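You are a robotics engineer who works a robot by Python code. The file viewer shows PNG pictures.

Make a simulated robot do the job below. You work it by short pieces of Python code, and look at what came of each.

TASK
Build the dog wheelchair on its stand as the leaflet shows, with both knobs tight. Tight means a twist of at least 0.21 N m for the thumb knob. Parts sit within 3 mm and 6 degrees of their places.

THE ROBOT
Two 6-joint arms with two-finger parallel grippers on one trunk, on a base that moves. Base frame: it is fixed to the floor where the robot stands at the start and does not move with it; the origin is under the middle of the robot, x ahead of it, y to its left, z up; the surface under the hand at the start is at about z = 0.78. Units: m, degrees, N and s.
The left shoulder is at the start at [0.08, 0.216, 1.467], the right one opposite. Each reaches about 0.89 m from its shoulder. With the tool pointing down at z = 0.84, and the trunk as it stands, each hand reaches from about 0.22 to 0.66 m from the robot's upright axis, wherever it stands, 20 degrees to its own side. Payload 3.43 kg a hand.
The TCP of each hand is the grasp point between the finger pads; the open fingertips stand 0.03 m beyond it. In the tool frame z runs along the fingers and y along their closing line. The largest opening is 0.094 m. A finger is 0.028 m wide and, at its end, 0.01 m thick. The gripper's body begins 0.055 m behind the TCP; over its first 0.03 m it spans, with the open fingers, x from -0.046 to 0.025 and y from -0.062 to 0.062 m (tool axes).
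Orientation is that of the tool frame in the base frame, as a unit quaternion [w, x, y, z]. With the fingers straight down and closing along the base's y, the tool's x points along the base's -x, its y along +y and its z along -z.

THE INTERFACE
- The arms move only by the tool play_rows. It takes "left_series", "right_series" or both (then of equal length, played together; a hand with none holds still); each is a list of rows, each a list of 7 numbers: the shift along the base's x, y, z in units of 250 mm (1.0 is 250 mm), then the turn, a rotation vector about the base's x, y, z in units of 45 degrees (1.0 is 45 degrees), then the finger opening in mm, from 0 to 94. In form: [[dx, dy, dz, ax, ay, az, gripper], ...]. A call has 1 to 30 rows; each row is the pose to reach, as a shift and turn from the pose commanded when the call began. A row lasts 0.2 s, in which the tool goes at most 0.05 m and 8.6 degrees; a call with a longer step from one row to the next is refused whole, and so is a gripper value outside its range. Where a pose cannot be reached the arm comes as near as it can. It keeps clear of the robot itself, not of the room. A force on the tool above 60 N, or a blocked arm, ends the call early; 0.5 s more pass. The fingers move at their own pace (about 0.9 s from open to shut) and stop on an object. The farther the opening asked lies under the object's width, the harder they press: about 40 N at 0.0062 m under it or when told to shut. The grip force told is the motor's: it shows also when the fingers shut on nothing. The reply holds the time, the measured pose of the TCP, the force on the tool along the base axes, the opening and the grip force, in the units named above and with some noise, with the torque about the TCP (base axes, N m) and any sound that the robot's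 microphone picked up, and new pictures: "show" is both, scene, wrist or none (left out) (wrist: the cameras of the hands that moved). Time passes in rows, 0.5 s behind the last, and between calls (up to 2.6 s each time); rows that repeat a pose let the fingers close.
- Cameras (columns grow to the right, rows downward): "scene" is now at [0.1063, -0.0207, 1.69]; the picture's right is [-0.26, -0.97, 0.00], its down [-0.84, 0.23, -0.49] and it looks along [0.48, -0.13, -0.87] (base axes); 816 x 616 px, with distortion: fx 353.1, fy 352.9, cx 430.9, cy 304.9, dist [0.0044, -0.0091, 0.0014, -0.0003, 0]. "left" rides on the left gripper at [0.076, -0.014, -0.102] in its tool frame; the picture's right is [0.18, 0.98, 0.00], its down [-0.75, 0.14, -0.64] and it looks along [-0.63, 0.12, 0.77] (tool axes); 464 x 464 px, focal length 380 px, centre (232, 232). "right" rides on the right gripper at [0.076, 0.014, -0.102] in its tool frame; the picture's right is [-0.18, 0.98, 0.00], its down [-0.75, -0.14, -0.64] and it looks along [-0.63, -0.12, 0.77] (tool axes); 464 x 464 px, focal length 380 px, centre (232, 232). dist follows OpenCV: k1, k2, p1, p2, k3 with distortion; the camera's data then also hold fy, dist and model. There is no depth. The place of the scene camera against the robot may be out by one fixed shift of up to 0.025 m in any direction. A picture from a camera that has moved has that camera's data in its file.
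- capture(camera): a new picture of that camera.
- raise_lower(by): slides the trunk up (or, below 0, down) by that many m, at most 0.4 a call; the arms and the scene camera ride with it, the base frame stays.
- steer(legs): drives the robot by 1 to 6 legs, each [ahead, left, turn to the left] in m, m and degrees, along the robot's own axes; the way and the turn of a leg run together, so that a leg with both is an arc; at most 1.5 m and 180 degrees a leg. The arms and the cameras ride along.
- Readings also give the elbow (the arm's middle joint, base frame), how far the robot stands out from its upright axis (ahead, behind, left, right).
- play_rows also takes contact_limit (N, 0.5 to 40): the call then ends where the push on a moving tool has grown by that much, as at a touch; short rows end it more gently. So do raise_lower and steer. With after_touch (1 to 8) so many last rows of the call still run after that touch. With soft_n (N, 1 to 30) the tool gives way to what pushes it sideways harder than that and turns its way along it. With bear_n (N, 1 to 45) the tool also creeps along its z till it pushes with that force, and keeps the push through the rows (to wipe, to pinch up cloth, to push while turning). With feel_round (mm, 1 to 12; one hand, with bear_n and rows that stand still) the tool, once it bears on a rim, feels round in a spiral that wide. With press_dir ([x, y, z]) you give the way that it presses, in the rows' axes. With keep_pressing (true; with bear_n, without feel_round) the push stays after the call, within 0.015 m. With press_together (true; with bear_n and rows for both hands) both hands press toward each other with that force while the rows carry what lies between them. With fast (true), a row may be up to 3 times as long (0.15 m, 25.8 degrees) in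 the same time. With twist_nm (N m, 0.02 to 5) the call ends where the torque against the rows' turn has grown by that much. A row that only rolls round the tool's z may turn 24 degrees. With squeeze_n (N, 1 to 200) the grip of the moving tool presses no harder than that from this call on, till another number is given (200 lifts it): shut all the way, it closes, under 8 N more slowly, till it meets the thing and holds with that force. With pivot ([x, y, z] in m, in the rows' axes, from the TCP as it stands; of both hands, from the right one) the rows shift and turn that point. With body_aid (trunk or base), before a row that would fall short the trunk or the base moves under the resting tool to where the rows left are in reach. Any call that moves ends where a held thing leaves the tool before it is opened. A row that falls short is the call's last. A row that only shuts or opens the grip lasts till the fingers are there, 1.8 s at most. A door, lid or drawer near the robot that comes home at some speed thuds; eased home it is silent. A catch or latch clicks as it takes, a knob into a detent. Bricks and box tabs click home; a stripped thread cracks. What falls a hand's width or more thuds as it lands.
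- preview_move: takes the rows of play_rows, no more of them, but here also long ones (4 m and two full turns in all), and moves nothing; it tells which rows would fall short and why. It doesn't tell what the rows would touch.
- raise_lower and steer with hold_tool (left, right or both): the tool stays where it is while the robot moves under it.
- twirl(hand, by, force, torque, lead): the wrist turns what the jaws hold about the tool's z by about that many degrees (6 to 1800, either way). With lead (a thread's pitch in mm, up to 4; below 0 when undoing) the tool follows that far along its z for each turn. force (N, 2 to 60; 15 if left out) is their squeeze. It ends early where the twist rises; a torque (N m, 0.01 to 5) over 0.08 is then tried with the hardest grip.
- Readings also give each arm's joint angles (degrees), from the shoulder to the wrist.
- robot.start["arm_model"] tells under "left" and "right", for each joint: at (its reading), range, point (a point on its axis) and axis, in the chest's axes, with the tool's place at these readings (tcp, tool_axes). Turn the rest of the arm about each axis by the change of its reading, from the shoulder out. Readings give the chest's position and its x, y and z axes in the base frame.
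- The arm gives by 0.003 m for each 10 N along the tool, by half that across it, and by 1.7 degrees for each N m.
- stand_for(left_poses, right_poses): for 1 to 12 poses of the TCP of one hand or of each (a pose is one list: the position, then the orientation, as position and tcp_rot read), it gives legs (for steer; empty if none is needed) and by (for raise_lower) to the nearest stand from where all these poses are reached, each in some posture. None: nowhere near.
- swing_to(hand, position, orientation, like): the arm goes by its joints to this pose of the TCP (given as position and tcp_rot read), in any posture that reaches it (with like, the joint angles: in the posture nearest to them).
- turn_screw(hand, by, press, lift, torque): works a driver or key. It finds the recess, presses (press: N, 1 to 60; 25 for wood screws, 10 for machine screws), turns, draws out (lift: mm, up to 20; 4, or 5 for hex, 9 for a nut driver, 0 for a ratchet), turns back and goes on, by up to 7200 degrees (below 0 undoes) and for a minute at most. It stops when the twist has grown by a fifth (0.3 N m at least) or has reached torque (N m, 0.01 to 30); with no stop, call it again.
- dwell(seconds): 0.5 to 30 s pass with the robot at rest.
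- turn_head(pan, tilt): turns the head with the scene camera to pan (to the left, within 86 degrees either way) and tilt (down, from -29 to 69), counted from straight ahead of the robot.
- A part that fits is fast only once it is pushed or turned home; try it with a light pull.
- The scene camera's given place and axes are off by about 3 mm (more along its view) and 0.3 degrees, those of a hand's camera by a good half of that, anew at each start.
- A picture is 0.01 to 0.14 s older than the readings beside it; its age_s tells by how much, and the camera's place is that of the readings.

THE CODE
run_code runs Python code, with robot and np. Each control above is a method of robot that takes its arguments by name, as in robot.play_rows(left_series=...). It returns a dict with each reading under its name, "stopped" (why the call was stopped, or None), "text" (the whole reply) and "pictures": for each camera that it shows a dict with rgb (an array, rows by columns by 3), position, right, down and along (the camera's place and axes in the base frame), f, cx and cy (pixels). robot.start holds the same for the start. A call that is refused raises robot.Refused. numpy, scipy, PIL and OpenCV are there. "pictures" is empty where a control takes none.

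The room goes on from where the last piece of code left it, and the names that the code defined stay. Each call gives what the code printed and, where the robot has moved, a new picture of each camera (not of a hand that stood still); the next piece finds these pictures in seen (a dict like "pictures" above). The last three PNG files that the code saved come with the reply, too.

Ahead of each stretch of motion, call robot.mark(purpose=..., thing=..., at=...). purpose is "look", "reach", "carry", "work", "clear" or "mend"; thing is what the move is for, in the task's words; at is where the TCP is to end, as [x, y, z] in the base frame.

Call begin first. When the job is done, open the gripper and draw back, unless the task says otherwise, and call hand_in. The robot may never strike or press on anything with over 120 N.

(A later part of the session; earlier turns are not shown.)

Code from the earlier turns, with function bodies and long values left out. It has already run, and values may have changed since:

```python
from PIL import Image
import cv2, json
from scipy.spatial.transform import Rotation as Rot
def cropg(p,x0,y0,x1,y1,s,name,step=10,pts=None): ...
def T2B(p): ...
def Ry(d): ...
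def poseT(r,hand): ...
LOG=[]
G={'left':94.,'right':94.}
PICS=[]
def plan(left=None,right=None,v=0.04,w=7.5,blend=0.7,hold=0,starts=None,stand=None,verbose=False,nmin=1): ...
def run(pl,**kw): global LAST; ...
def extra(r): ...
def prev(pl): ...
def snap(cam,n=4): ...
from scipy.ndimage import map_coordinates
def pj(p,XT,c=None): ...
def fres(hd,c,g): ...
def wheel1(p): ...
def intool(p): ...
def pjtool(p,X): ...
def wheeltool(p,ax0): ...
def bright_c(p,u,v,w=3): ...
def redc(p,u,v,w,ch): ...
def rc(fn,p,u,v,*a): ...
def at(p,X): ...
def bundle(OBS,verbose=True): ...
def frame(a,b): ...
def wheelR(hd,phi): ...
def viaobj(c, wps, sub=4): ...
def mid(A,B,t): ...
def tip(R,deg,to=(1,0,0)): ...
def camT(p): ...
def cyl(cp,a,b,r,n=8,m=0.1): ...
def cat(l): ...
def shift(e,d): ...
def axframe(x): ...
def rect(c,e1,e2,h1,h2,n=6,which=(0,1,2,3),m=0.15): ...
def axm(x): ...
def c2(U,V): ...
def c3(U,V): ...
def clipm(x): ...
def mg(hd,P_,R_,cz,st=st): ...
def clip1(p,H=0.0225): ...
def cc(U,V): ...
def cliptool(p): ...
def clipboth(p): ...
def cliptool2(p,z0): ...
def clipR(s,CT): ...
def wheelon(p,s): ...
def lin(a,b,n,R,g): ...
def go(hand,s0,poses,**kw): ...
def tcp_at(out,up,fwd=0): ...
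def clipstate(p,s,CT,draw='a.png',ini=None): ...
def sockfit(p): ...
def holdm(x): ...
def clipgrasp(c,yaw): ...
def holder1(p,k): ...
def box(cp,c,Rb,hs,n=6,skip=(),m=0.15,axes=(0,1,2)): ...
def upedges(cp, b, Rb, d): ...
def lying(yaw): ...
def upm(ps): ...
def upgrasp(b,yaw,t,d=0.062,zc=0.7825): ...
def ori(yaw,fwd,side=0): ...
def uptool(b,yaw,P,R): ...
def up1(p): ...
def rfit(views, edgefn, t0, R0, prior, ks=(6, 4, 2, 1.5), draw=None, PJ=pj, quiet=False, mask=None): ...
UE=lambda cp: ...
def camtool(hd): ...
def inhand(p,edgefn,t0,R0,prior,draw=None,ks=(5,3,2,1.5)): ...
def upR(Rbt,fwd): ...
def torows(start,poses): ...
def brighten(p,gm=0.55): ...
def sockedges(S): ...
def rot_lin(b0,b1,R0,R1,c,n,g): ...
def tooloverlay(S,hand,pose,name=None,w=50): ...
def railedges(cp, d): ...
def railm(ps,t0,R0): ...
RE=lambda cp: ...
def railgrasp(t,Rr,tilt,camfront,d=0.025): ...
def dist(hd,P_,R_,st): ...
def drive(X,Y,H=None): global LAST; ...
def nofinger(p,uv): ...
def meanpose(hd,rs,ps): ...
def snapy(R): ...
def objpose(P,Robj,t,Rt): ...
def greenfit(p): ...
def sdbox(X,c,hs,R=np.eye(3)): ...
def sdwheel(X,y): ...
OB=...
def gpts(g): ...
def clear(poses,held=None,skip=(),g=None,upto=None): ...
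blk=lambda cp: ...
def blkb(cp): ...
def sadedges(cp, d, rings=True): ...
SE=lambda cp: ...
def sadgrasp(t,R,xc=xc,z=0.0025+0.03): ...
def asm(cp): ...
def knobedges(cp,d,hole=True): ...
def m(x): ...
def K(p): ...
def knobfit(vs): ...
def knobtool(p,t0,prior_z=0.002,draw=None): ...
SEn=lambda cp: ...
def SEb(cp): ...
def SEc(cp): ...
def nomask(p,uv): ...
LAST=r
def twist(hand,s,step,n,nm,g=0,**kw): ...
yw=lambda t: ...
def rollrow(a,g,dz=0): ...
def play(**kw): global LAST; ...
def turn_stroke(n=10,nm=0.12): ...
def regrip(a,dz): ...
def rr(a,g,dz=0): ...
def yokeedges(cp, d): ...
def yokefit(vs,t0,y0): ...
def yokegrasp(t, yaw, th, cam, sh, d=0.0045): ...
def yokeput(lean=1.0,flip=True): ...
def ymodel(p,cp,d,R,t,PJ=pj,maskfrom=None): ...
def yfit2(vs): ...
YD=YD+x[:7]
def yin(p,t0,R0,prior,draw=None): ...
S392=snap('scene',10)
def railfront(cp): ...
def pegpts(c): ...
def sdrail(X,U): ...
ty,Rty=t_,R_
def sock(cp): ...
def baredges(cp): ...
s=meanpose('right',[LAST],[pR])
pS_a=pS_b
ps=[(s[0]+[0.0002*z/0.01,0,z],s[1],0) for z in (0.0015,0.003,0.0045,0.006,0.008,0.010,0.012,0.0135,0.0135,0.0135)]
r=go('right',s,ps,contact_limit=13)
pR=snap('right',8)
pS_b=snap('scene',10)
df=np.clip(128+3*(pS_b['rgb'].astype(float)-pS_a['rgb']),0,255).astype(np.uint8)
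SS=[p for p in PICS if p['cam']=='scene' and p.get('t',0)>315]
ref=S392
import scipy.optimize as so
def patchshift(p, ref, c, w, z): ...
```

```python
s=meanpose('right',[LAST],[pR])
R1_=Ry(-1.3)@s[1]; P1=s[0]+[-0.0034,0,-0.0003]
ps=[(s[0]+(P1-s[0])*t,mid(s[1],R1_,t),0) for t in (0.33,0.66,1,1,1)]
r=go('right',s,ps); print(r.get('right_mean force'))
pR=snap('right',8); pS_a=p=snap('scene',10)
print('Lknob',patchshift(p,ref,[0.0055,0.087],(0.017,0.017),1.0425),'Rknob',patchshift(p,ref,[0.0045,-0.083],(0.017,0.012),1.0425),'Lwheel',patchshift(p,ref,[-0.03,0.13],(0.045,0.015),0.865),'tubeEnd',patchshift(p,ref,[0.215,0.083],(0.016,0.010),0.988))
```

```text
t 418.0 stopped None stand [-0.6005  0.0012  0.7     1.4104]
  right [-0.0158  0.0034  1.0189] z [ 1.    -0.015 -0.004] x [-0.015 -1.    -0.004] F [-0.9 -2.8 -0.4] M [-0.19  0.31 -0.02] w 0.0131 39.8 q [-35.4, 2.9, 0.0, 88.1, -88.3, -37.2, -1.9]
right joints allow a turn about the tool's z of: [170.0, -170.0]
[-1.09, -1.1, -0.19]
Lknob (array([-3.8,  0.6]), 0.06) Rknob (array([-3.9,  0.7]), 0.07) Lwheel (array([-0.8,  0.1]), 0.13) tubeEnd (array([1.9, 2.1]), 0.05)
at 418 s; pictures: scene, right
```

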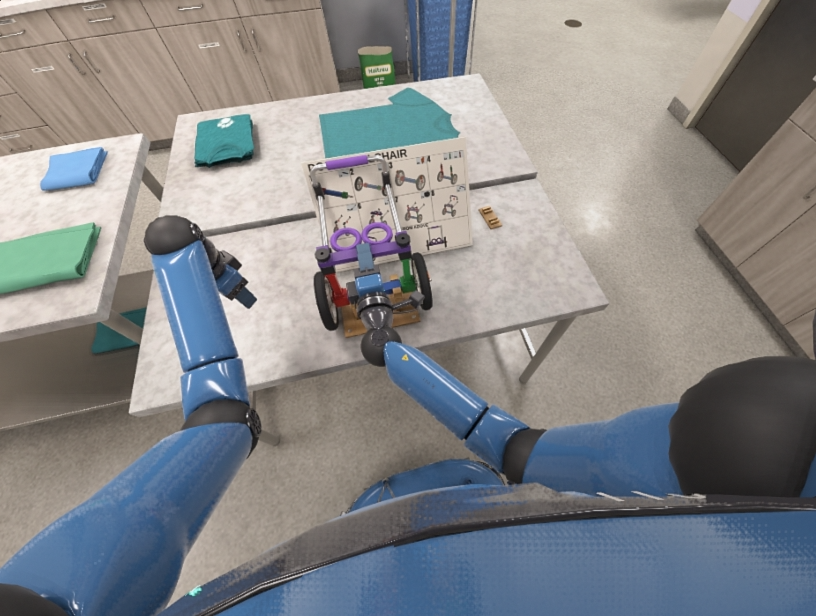

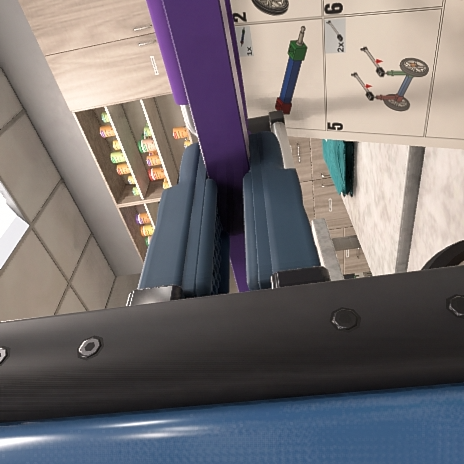

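```python
s=meanpose('right',[LAST],[pR])
ps=[(s[0]+[0,-0.0006,z],s[1],0) for z in (0.001,0.002,0.003,0.0045,0.006,0.008,0.010,0.012,0.012,0.012)]
r=go('right',s,ps,contact_limit=13); print(r.get('right_mean force'))
pR=snap('right',8); pS_b=p=snap('scene',10)
print('Lknob',patchshift(p,pS_a,[0.0017,0.087],(0.017,0.017),1.0425),'Rknob',patchshift(p,pS_a,[0.0007,-0.083],(0.017,0.012),1.0425),'Lwheel',patchshift(p,pS_a,[-0.03,0.13],(0.045,0.015),0.865))
df=np.clip(128+3*(pS_b['rgb'].astype(float)-pS_a['rgb']),0,255).astype(np.uint8)
Image.fromarray(np.hstack([cropg(p,300,150,440,340,4.3,None,step=20) for p in (pS_a,pS_b,df)])).save('a.png')
```

```text
t 420.2 stopped None stand [-0.6005  0.0012  0.7     1.4102]
  right [-0.0152  0.0031  1.029 ] z [ 1.    -0.016 -0.007] x [-0.016 -1.    -0.007] F [-0.4 -0.9 -9.7] M [ 0.01  0.39 -0.02] w 0.0131 39.7 q [-35.3, 2.6, 0.0, 90.7, -84.9, -37.1, -5.7]
right joints allow a turn about the tool's z of: [170.0, -160.0]
[0.58, -0.22, -9.85]
Lknob (array([10. ,  1.1]), 0.06) Rknob (array([ 9.8, -2.3]), 0.07) Lwheel (array([5.5, 1.6]), 0.13)
at 420 s; pictures: scene, right, a.png
```

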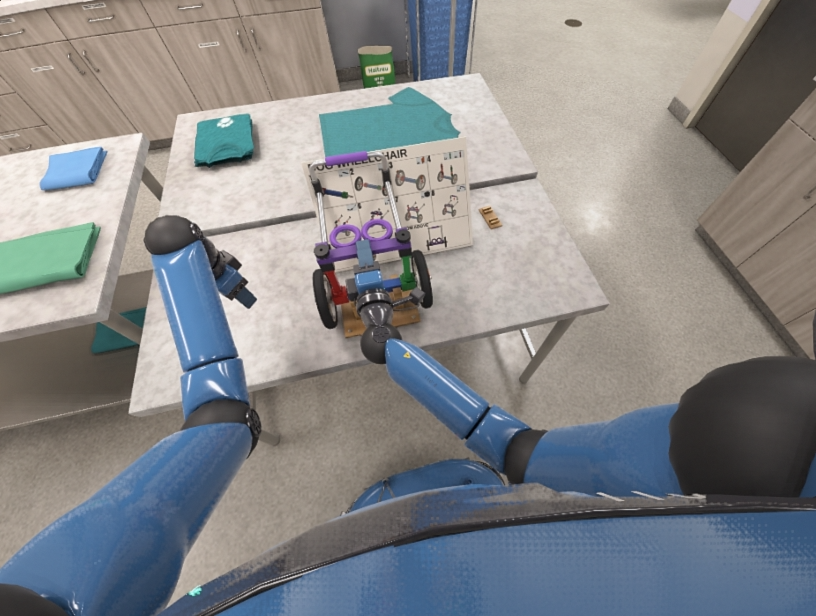

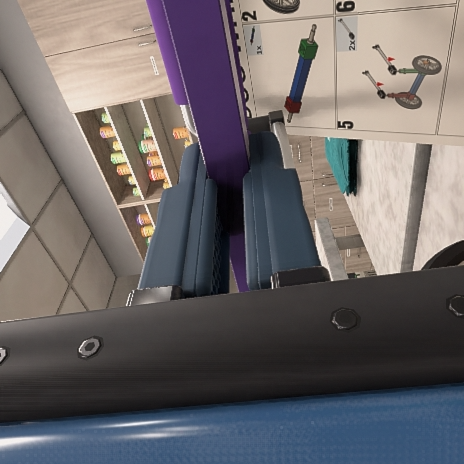

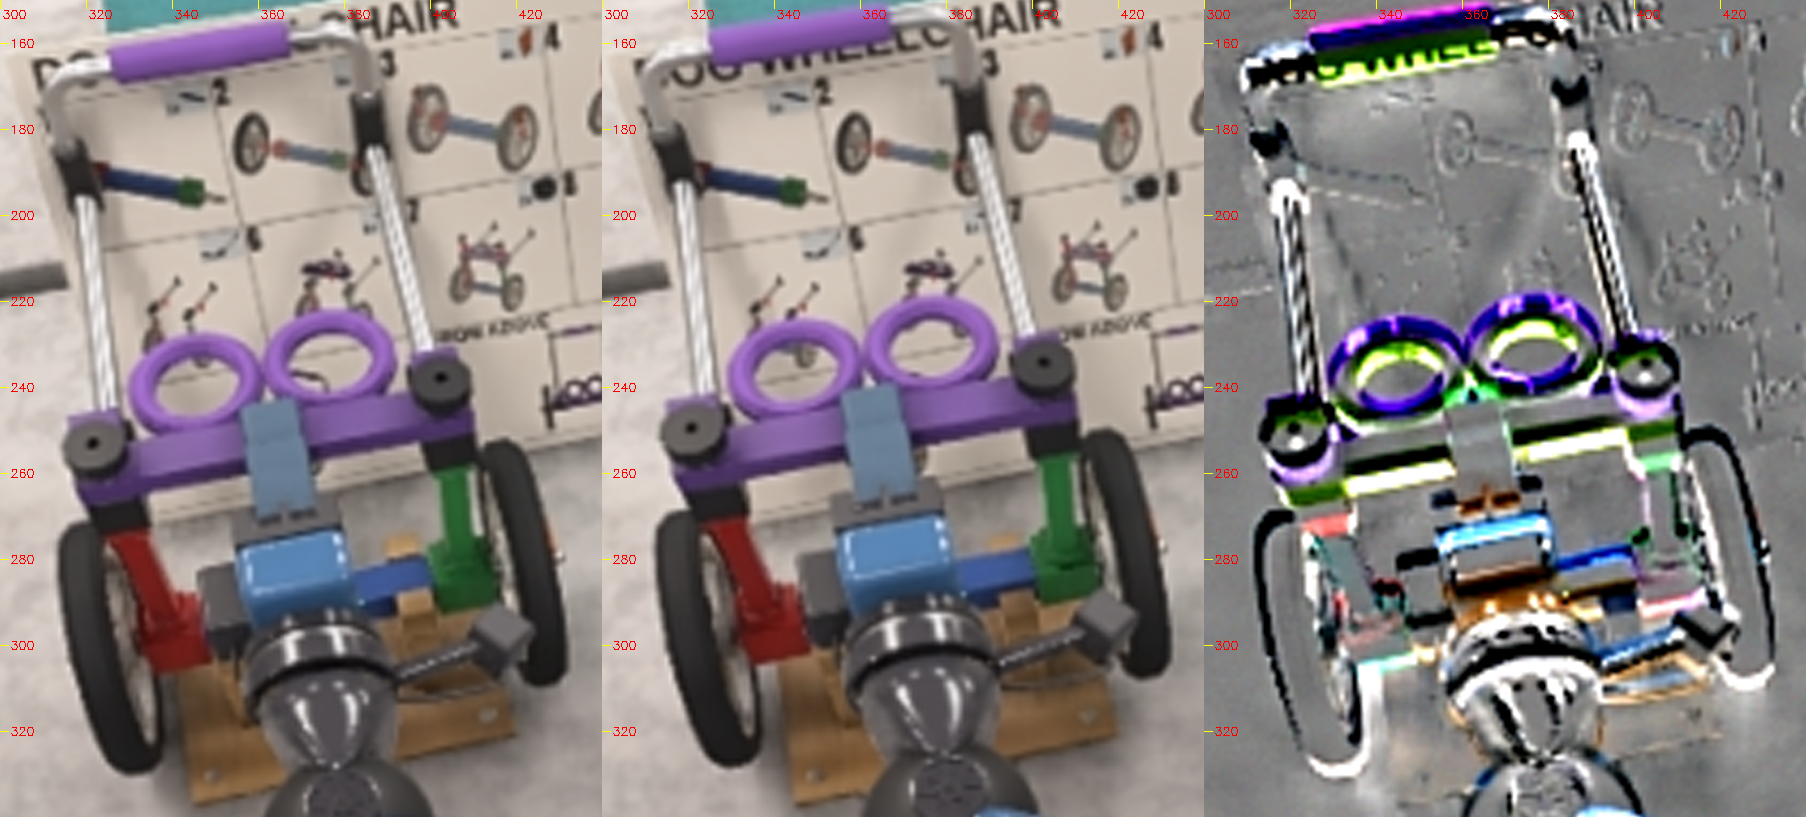

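```python
def patchdz(p,ref,c,w,z):
    xs=np.linspace(-w[0],w[0],int(w[0]*2000)+1); ys=np.linspace(-w[1],w[1],int(w[1]*2000)+1)
    Q=np.array([[c[0]+a,c[1]+b,z] for a in xs for b in ys])
    def smp(p,Q):
        uv=pj(p,Q); g=p['rgb'].astype(float); v=np.stack([map_coordinates(g[...,k],[uv[:,1],uv[:,0]],order=3) for k in range(3)],1); return v/v.mean()
    r0=smp(ref,Q); s=so.least_squares(lambda d:(smp(p,Q+[0,d[1],d[0]])-r0).ravel(),[0.009,0],x_scale=0.001,loss='soft_l1',f_scale=0.1)
    return (s.x*1000).round(1),round(float(np.std(s.fun)),2)
for nm,c,w_,z in (('Lknob',[0.0017,0.087],(0.017,0.017),1.0425),('Rknob',[0.0007,-0.083],(0.017,0.012),1.0425),('Lwheel top',[0.05,0.123],(0.02,0.018),0.915),('Rwheel top',[0.05,-0.122],(0.02,0.016),0.915),('Lwheel rear',[-0.06,0.123],(0.018,0.02),0.825),('Rwheel rear',[-0.06,-0.122],(0.018,0.02),0.825)):
    print(nm,patchdz(pS_b,pS_a,c,w_,z))
RR_=[p for p in PICS if p['cam']=='right'][-5:]
print([p['t'] for p in RR_])
Image.fromarray(np.hstack([cropg(brighten(p,0.7),414,225,464,275,7,None,step=10) for p in RR_])).save('a.png')
```

```text
Lknob (array([11.7, -1.1]), 0.05)
Rknob (array([11.4, -0.8]), 0.06)
Lwheel top (array([10.9, -0.6]), 0.09)
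Rwheel top (array([10.3, -0.7]), 0.1)
Lwheel rear (array([10.6, -0.1]), 0.07)
Rwheel rear (array([10.7, -0.5]), 0.11)
[414.0, 415.3, 416.9, 418.0, 420.2]
at 420 s; pictures: a.png
```

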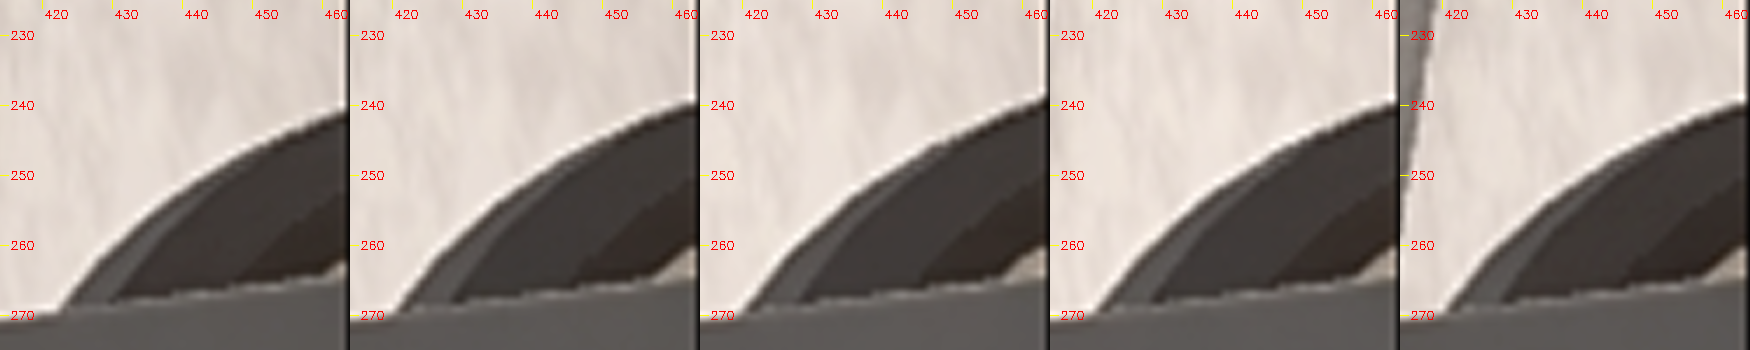

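```python
P406=[p for p in PICS if p['cam']=='right' and abs(p.get('t',0)-406.6)<0.3][-1]; P411=[p for p in PICS if p['cam']=='right' and abs(p.get('t',0)-410.8)<0.3][-1]
t6,R6=yin(P406,ty,Rty,[0.001]*3+[0.005]*3)
q=intool(P406)
rows=[]
for gap in (0,0.001,0.002):
    c=t6+R6@[YD[4]+gap,-YD[2],0]
    pts=np.array([c+R6@[h,a,b] for h in (0,0.0134) for a in (0.0098,-0.0098) for b in (0.0098,-0.0098)])
    rows.append(cropg(brighten(P406,0.55),380,210,450,280,8,None,pts=pjtool(q,pts)))
Image.fromarray(np.hstack(rows)).save('a.png')
Image.fromarray(np.hstack([cropg(brighten(P411,0.5),235,85,285,135,12,None),cropg(brighten(pR,0.5),245,100,295,150,12,None)])).save('b.png')
```

```text
fit n 38 median|res| 0.17
  shift [ 0.4 -0.2  0.6] turn [-3.87  1.1   0.18]
at 420 s; pictures: a.png, b.png
```

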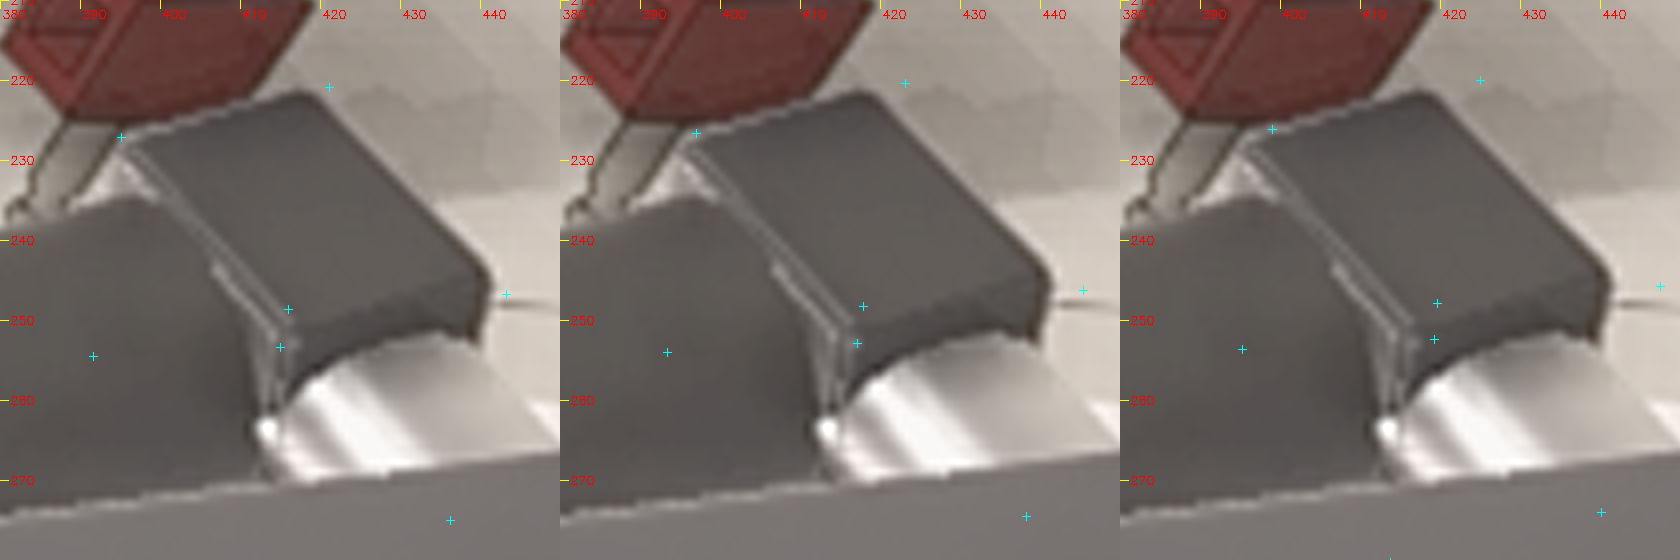

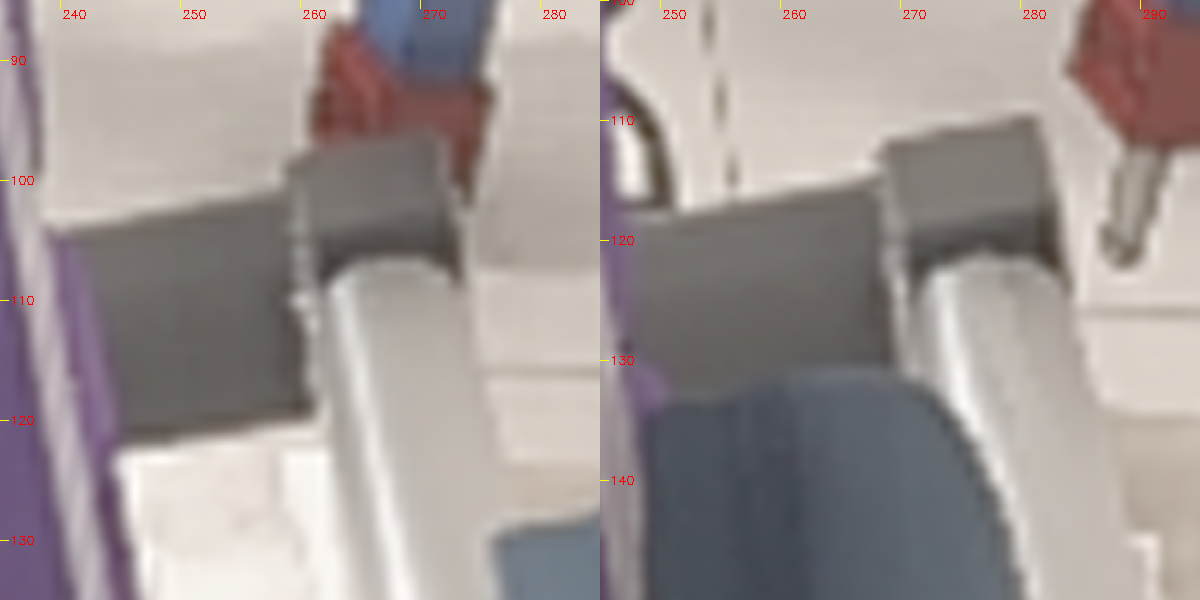

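```python
s=meanpose('right',[LAST],[snap('right')])
print(s[0].round(4), s[1].round(3))
robot.mark(purpose='carry',thing='the wheelchair, back down into its stand',at=[float(v) for v in T2B(s[0]-[0,0,0.0105])])
r=go('right',s,[(s[0]-np.array([0,0,z]),s[1],0) for z in (0.003,0.006,0.0085,0.0105,0.012,0.012,0.012)],contact_limit=14)
print(r['stopped'])
```

```text
[-0.0156  0.0032  1.029 ] [[-0.015 -0.009  1.   ]
 [-1.     0.006 -0.015]
 [-0.006 -1.    -0.009]]
t 422.1 stopped None stand [-0.6005  0.0012  0.7     1.4102]
  right [-0.0147  0.0035  1.0188] z [ 1.    -0.019 -0.003] x [-0.019 -1.    -0.   ] F [-0.2  0.5 -8.4] M [-0.17  0.46 -0.01] w 0.0131 40.1 q [-35.6, 2.9, 0.0, 88.1, -88.8, -37.4, -1.5]
right joints allow a turn about the tool's z of: [170.0, -170.0]
None
at 422 s; pictures: scene, right
```

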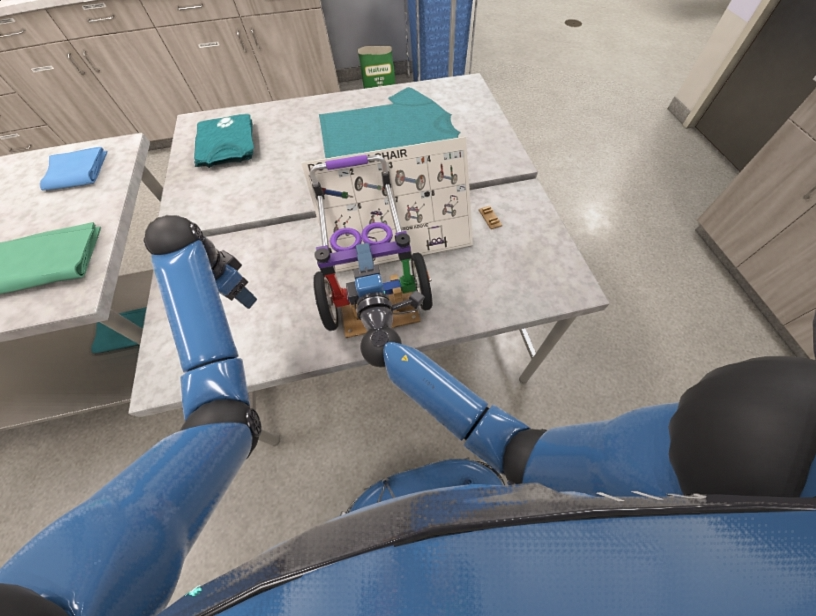

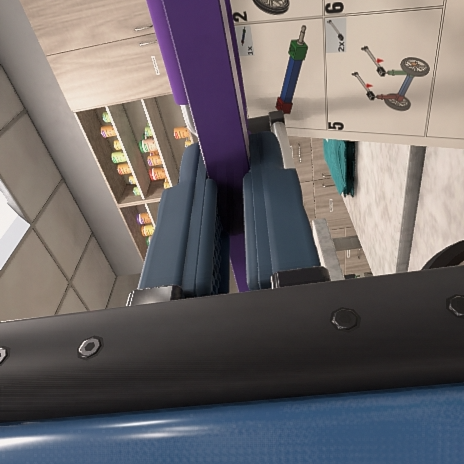

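```python
for r in LOG[-9:]:
    p,R=poseT(r,'right')
    print(r['clock'],p.round(4),'z',R[:,2].round(3),'x',R[:,0].round(3),'F',r['right_ft_force'],r.get('right_mean force'),'M',r['right_wrist_torque'],'w',r['right_grip_width'],r['stopped'],'|',extra(r))
print(LAST['text'])
p=snap('scene',6)
for nm,c,w,z in [('Lknob',[0.0055,0.087],(0.017,0.017),1.0425),('Rknob',[0.0055,-0.085],(0.017,0.017),1.0425)]:
    print(nm,patchshift(p,S392,c,w,z))
cropg(p,290,130,470,350,4.5,'a.png')
cropg(S392,290,130,470,350,4.5,'b.png')
```

```text
408.4 [0.1566 0.0118 1.0848] z [ 0.971 -0.004 -0.241] x [-0.005 -1.    -0.004] F [-0.4, 0.2, -0.3] None M [0.0, 0.02, 0.01] w 0.0336 None | right joints allow a turn about the tool's z of: [210.0, -130.0]
410.8 [-0.0475  0.0023  1.0175] z [ 0.999 -0.009 -0.041] x [-0.009 -1.     0.005] F [-0.3, -0.4, 0.4] None M [0.0, 0.01, 0.0] w 0.0336 None | right joints allow a turn about the tool's z of: [180.0, -160.0]
413.2 [-0.0104  0.0034  1.0181] z [ 1.    -0.015 -0.021] x [-0.015 -1.     0.001] F [0.2, 0.6, -0.8] None M [-0.03, -0.02, 0.01] w 0.0268 None | right joints allow a turn about the tool's z of: [170.0, -170.0]
414.0 [-0.0111  0.0017  1.0186] z [ 1.    -0.016 -0.021] x [-0.016 -1.    -0.002] F [-2.9, 2.3, 2.2] [-1.44, 1.09, 0.47] M [0.01, 0.06, -0.03] w 0.0135 None | right joints allow a turn about the tool's z of: [170.0, -170.0]
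415.3 [-0.0122  0.0028  1.0186] z [ 1.    -0.015 -0.024] x [-0.015 -1.    -0.001] F [0.7, -1.4, 0.6] None M [-0.01, 0.08, 0.03] w 0.0133 stopped in row 4 (right hand): the force on the tool changed by as much as was asked; the commanded pose now lies on the row's line, as far along as the tool got | right joints allow a turn about the tool's z of: [170.0, -160.0] | stopped in row 4 (right hand): the force on the tool changed by as much as was asked; the commanded pose now lies on the row's line, as far along as the tool got
416.9 [-0.0118  0.0011  1.0192] z [ 1.    -0.015 -0.027] x [-0.015 -1.     0.   ] F [-2.4, 0.6, -2.4] None M [0.08, 0.26, 0.02] w 0.0132 stopped in row 5 (right hand): the force on the tool changed by as much as was asked; the commanded pose now lies on the row's line, as far along as the tool got | right joints allow a turn about the tool's z of: [170.0, -160.0] | stopped in row 5 (right hand): the force on the tool changed by as much as was asked; the commanded pose now lies on the row's line, as far along as the tool got
418.0 [-0.0158  0.0034  1.0189] z [ 1.    -0.015 -0.004] x [-0.015 -1.    -0.004] F [-1.8, -2.3, -0.4] [-1.09, -1.1, -0.19] M [-0.07, 0.36, -0.02] w 0.0131 None | right joints allow a turn about the tool's z of: [170.0, -170.0]
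420.2 [-0.0152  0.0031  1.029 ] z [ 1.    -0.016 -0.007] x [-0.016 -1.    -0.007] F [-0.7, -0.7, -9.7] [0.58, -0.22, -9.85] M [0.15, 0.36, -0.02] w 0.0131 None | right joints allow a turn about the tool's z of: [170.0, -160.0]
422.1 [-0.0147  0.0035  1.0188] z [ 1.    -0.019 -0.003] x [-0.019 -1.    -0.   ] F [0.0, 0.5, -8.4] [-0.02, -0.32, -8.76] M [0.0, 0.49, -0.01] w 0.0131 None | right joints allow a turn about the tool's z of: [170.0, -170.0]
clock: 422.1
left_position: [0.6748, 0.2338, 0.9785]
left_tcp_rot: [0.067, 0.54, 0.839, 0.015]
left_ft_force: [0.0, -0.3, -0.4]
left_mean force: [0.44, -0.02, -0.14]
left_wrist_torque: [0.01, 0.01, 0.01]
left_grip_width: 0.0459
left_grasp_force: 0.1
left_joint angles: [7.3, 26.5, 0.0, 84.5, 1.1, -103.2, -52.8]
left_elbow: [0.3445, 0.313, 1.102]
right_position: [0.5605, -0.0276, 1.0188]
right_tcp_rot: [0.397, -0.398, 0.586, -0.584]
right_ft_force: [0.0, 0.5, -8.4]
right_mean force: [-0.02, -0.32, -8.76]
right_wrist_torque: [0.0, 0.49, -0.01]
right_grip_width: 0.0131
right_grasp_force: 40.1
right_joint angles: [-35.6, 2.9, 0.0, 88.1, -88.8, -37.4, -1.5]
right_elbow: [0.0626, -0.0394, 1.0491]
right joints allow a turn about the tool's z of: [170.0, -170.0]
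trunk travel left (down, up): [-0.742, 0.098]
robot x, y, heading: [0.0109, 0.1754, -19.8]
stands out: [0.654, 0.408, 0.382, 0.364]
chest position: [0.0079, 0.177, 1.4102]
chest axes: [[0.9415, -0.3371, -0.001], [0.3371, 0.9415, 0.0], [0.001, -0.0003, 1.0]]
head pan, tilt: [-15.2, 60.4]
Lknob (array([-4.1,  1.4]), 0.05)
Rknob (array([-4.2,  1.6]), 0.1)
at 422 s; pictures: a.png, b.png
```

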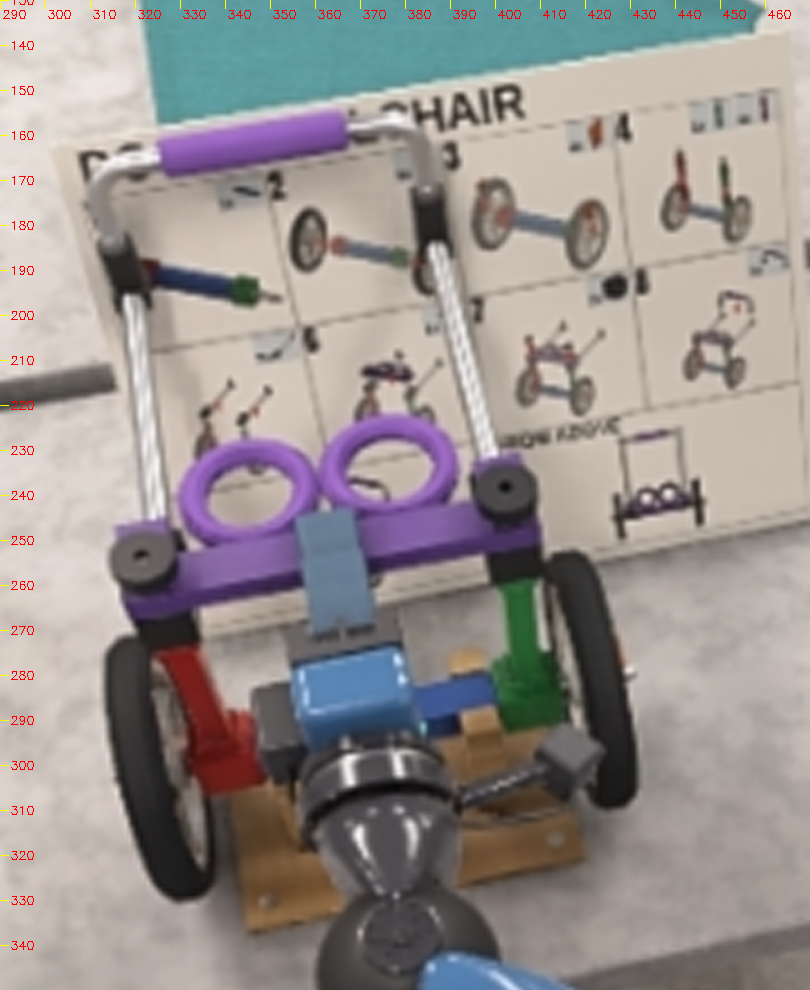

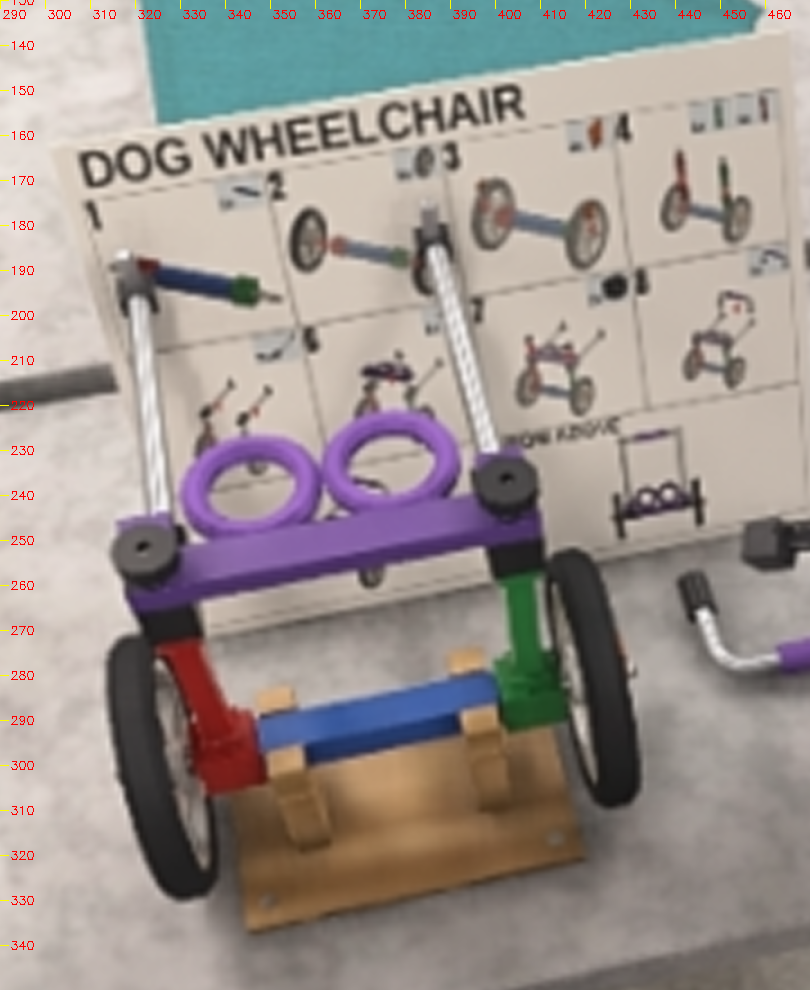

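```python
s=meanpose('right',[LAST],[snap('right')])
print(s[0].round(4))
def stepR(deg): return Rot.from_rotvec([0,np.radians(deg),0]).as_matrix()
rows=[(s[0]+np.array([dx,0,dz]),stepR(a)@s[1],0) for dx,dz,a in ((0,-0.0008,0),(0.0005,-0.0016,0.2),(0.0015,-0.0018,0.7),(0.0025,-0.0018,1.2),(0.003,-0.0018,1.5),(0.003,-0.0018,1.5),(0.003,-0.0018,1.5))]
robot.mark(purpose='carry',thing='the wheelchair, seated in its stand',at=[float(v) for v in T2B(rows[-1][0])])
r=go('right',s,rows,contact_limit=14)
print(r['stopped'],r.get('right_mean force'),r['right_wrist_torque'])
```

```text
[-0.0151  0.0046  1.0181]
t 423.7 stopped None stand [-0.6005  0.0012  0.7     1.4103]
  right [-0.0126  0.0029  1.0191] z [ 1.    -0.012 -0.023] x [-0.012 -1.    -0.004] F [-0.6  2.5 -5.2] M [-0.03  0.23 -0.04] w 0.0131 40.6 q [-35.1, 3.1, 0.0, 88.7, -85.5, -36.9, -4.6]
right joints allow a turn about the tool's z of: [170.0, -160.0]
None [0.98, 2.42, -5.03] [0.05, 0.23, -0.04]
at 424 s; pictures: scene, right
```

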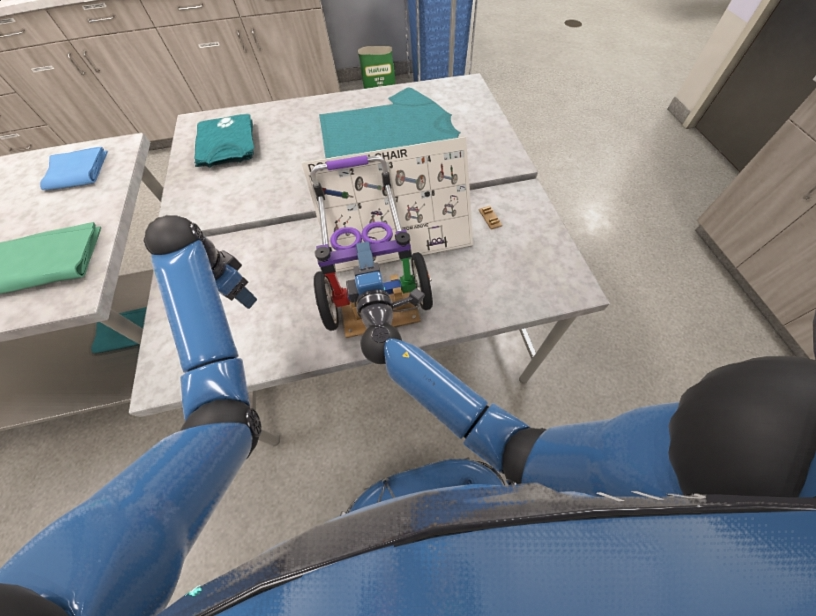

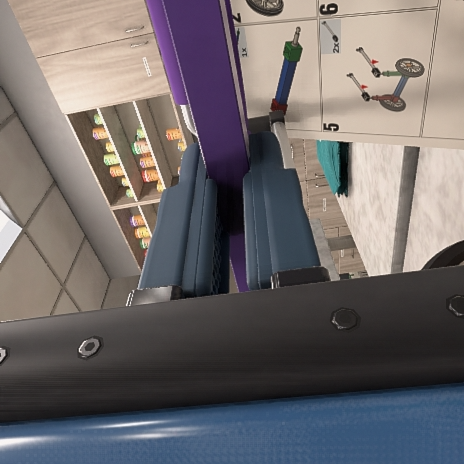

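```python
s=meanpose('right',[LAST],[snap('right')])
robot.mark(purpose='clear',thing='the saddle',at=[float(v) for v in T2B(s[0]-[0,0,0.001])])
d=np.array([0,0,-0.001])
r=go('right',s,[(s[0]+d,s[1],0),(s[0]+d,s[1],34)])
print(r['text'])
p=snap('scene',6)
for nm,c,w,z in [('Lknob',[0.0055,0.087],(0.017,0.017),1.0425),('Rknob',[0.0055,-0.085],(0.017,0.017),1.0425)]:
    print(nm,patchshift(p,S392,c,w,z))
```

```text
t 425.0 stopped None stand [-0.6005  0.0012  0.7     1.4101]
  right [-0.0131  0.0016  1.017 ] z [ 1.    -0.012 -0.022] x [-0.012 -1.     0.   ] F [ 1.  -0.1 -0.4] M [ 0.   -0.01  0.01] w 0.0339 0.1 q [-35.0, 3.0, 0.0, 88.5, -85.8, -36.7, -4.2]
right joints allow a turn about the tool's z of: [170.0, -160.0]
clock: 425.0
left_position: [0.6753, 0.2335, 0.9784]
left_tcp_rot: [0.068, 0.54, 0.839, 0.015]
left_ft_force: [0.3, 0.5, 0.7]
left_wrist_torque: [0.01, 0.02, -0.01]
left_grip_width: 0.0459
left_grasp_force: 0.0
left_joint angles: [7.3, 26.5, 0.0, 84.5, 1.2, -103.2, -52.8]
left_elbow: [0.3445, 0.313, 1.102]
right_position: [0.5613, -0.0299, 1.017]
right_tcp_rot: [0.395, -0.404, 0.59, -0.577]
right_ft_force: [0.9, -0.4, -0.4]
right_wrist_torque: [0.0, -0.01, 0.01]
right_grip_width: 0.0339
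right_grasp_force: 0.1
right_joint angles: [-35.0, 3.0, 0.0, 88.5, -85.8, -36.7, -4.2]
right_elbow: [0.0655, -0.0381, 1.0498]
right joints allow a turn about the tool's z of: [170.0, -160.0]
trunk travel left (down, up): [-0.742, 0.098]
robot x, y, heading: [0.0109, 0.1754, -19.8]
stands out: [0.653, 0.408, 0.382, 0.364]
chest position: [0.007, 0.177, 1.4101]
chest axes: [[0.9415, -0.337, -0.0001], [0.337, 0.9415, -0.0001], [0.0002, 0.0, 1.0]]
head pan, tilt: [-15.2, 60.4]
Lknob (array([0.1, 0.9]), 0.03)
Rknob (array([0.3, 1. ]), 0.06)
at 425 s; pictures: scene, right
```

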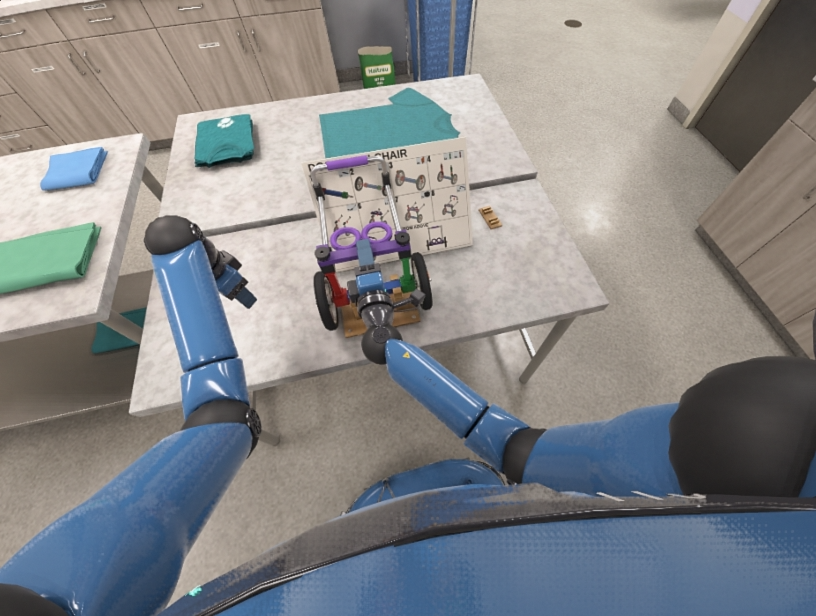

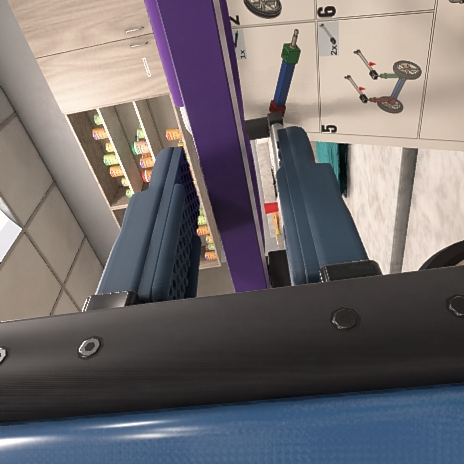

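```python
s=meanpose('right',[LAST],[snap('right')])
G['right']=34.0
R0=s[1]
R1=Ry(15)@R0
wp=[([-0.062,s[0][1],s[0][2]],R0,34),([-0.072,-0.09,1.045],Ry(6)@R0,50),([-0.07,-0.25,1.06],R1,60)]
pl=plan(right=wp,starts={'right':s})
print(len(pl['right'][1]))
for p_,R_,g_ in pl['right'][1]: print(np.round(p_,3),R_[:,2].round(2),round(g_))
prev(pl)
print(list(OB))
clear(pl['right'][1])
```

```text
check right rows 10 min margin 23.1 max step 17.8 elbow z 1.05 unreach [] end q [   8.  -15.    0.  124.   12.  -36. -102.]
10
[-0.024  0.001  1.017] [ 1.   -0.01 -0.02] 34
[-0.05  -0.007  1.02 ] [ 1.   -0.01 -0.03] 34
[-0.064 -0.03   1.027] [ 1.   -0.01 -0.06] 39
[-0.069 -0.063  1.036] [ 1.   -0.01 -0.1 ] 45
[-0.071 -0.098  1.044] [ 0.99 -0.01 -0.13] 50
[-0.071 -0.133  1.049] [ 0.99 -0.01 -0.17] 53
[-0.071 -0.169  1.052] [ 0.98 -0.01 -0.2 ] 55
[-0.071 -0.205  1.056] [ 0.97 -0.01 -0.24] 57
[-0.07  -0.238  1.059] [ 0.96 -0.01 -0.27] 59
[-0.07 -0.25  1.06] [ 0.96 -0.01 -0.28] 60
every row is in reach
['table', 'Lwheel', 'Rwheel', 'leaflet', 'prop', 'axle', 'red', 'redstud', 'green', 'greenstud', 'Lrail', 'Rrail', 'saddle', 'Lknob', 'Rknob']
 clearance {('hand', 'saddle'): (0.0094, 0), ('hand', 'Rknob'): (0.0294, 3)}
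at 425 s; pictures: scene
```

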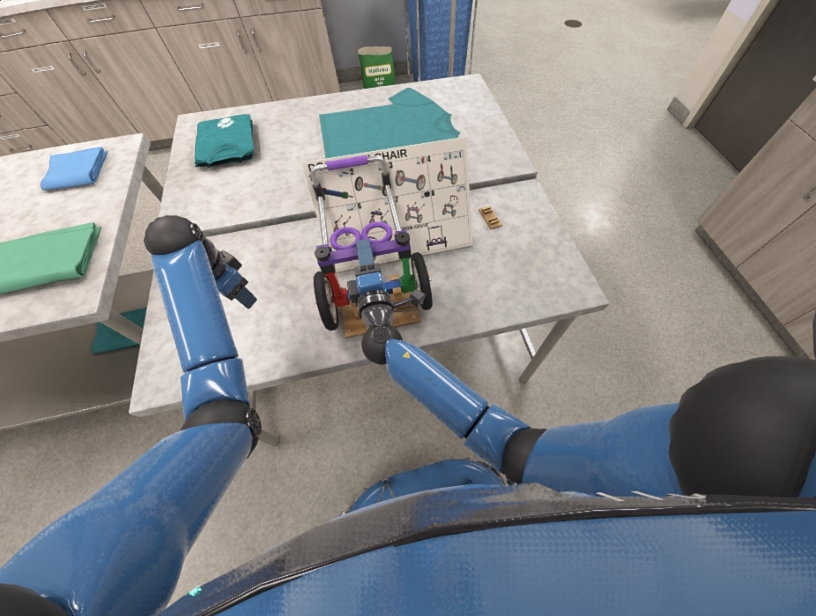

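```python
wp=[([-0.064,s[0][1],s[0][2]],R0,34,0.02),([-0.072,-0.09,1.045],Ry(6)@R0,50),([-0.07,-0.24,1.06],R1,60)]
pl=plan(right=wp,starts={'right':s},v=0.035)
for p_,R_,g_ in pl['right'][1][:6]: print(np.round(p_,3),R_[:,2].round(2),round(g_))
clear(pl['right'][1])
robot.mark(purpose='clear',thing='the finished wheelchair',at=[float(v) for v in T2B(np.array([-0.07,-0.24,1.06]))])
r=run(pl)
p=snap('scene',8); SF=p
for nm,c,w,z in [('Lknob',[0.0055,0.087],(0.017,0.017),1.0425),('Rknob',[0.0055,-0.085],(0.017,0.017),1.0425)]:
    print(nm,patchshift(p,S392,c,w,z))
cropg(p,290,130,470,350,4.5,'a.png')
```

```text
check right rows 12 min margin 23.0 max step 15.7 elbow z 1.05 unreach [] end q [  6. -15.   0. 124.   8. -35. -98.]
[-0.019  0.002  1.017] [ 1.   -0.01 -0.02] 34
[-0.036  0.002  1.017] [ 1.   -0.01 -0.02] 34
[-0.053 -0.001  1.018] [ 1.   -0.01 -0.03] 34
[-0.063 -0.016  1.022] [ 1.   -0.01 -0.04] 37
[-0.068 -0.043  1.031] [ 1.   -0.01 -0.08] 42
[-0.07  -0.074  1.039] [ 0.99 -0.01 -0.11] 47
 clearance {('hand', 'saddle'): (0.0092, 0), ('hand', 'Rknob'): (0.0283, 4)}
t 428.2 stopped None stand [-0.6005  0.0012  0.7     1.4101]
  right [-0.0704 -0.2393  1.0584] z [ 0.961 -0.009 -0.277] x [-0.009 -1.     0.002] F [-0.1  0.5  0.4] M [-0.01 -0.01  0.  ] w 0.063 0.0 q [6.2, -15.0, 0.0, 123.2, 8.3, -34.6, -98.2]
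right joints allow a turn about the tool's z of: [270.0, -70.0]
Lknob (array([0.2, 0.9]), 0.04)
Rknob (array([0.3, 1.1]), 0.06)
at 428 s; pictures: scene, right, a.png
```

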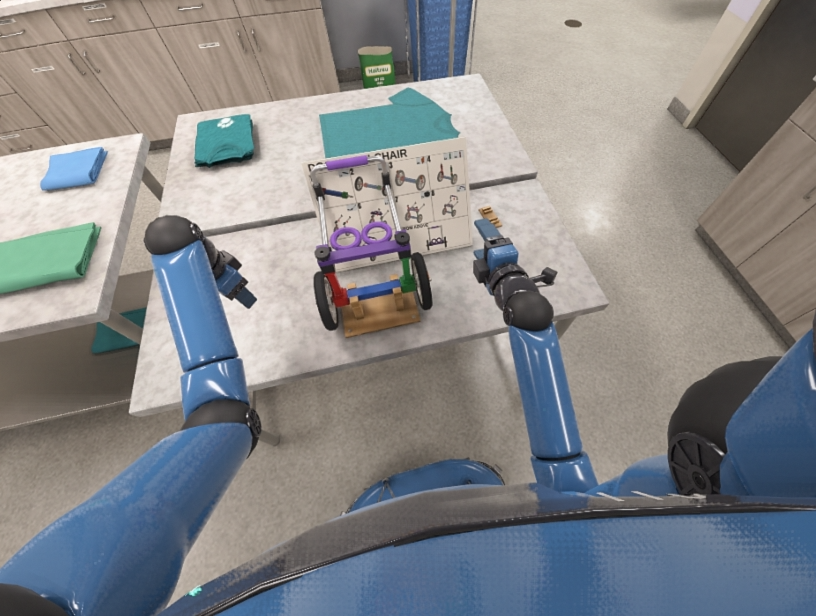

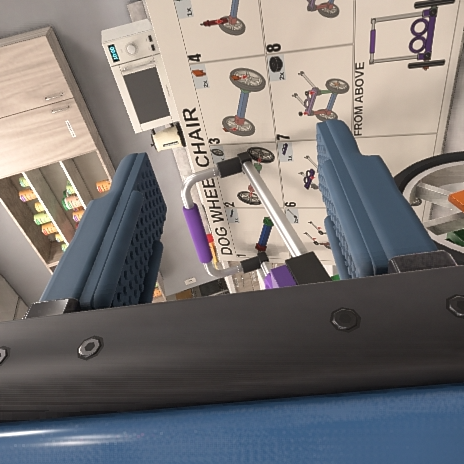

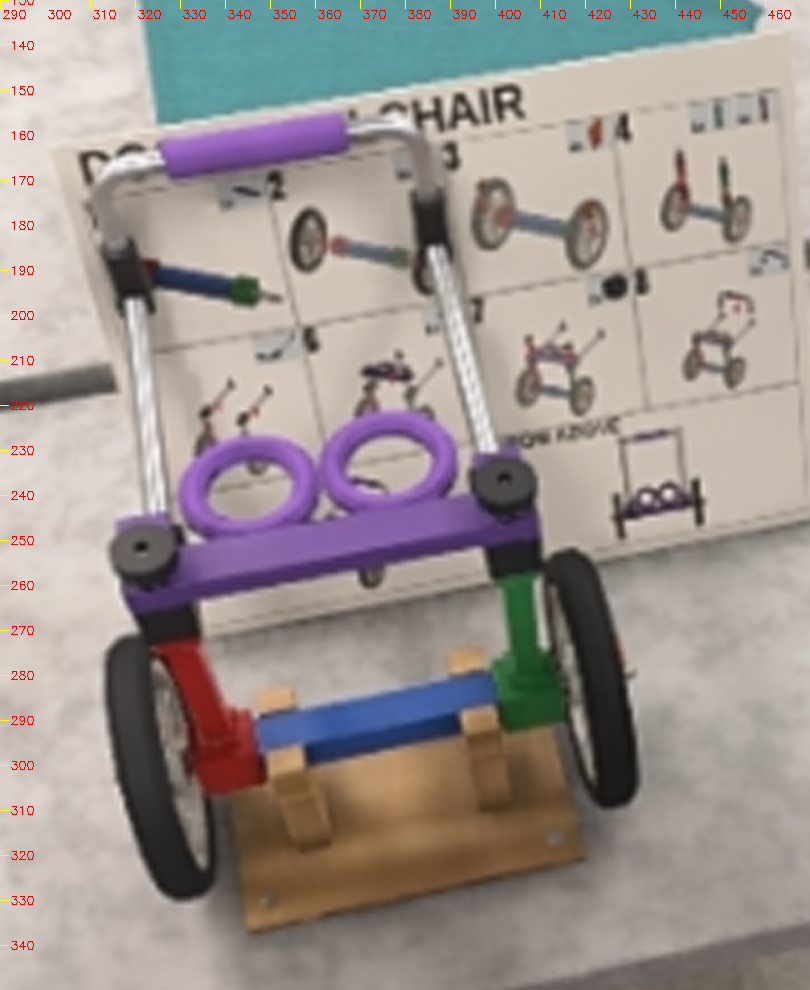

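```python
pr=snap('right',8); pl_=snap('left',8)
im=cropg(pr,160,120,350,310,5,None)
im=np.rot90(im,-1).copy()
Image.fromarray((255*(im/255.)**0.65).astype(np.uint8)).save('a.png')
Image.fromarray(cv2.resize(pl_['rgb'],None,fx=2,fy=2,interpolation=cv2.INTER_CUBIC)).save('b.png')
Image.fromarray(np.rot90(cv2.resize(pr['rgb'],None,fx=2,fy=2,interpolation=cv2.INTER_CUBIC),-1).copy()).save('c.png')
for nm,c,w,z in [('axle',[0.0,0.0],(0.02,0.09),0.88),('stand',[-0.04,0.0],(0.02,0.08),0.79)]:
    print(nm,patchshift(SF,S392,c,w,z))
```

```text
axle (array([0. , 0.5]), 0.05)
stand (array([0.7, 0.7]), 0.05)
at 428 s; pictures: a.png, b.png, c.png
```

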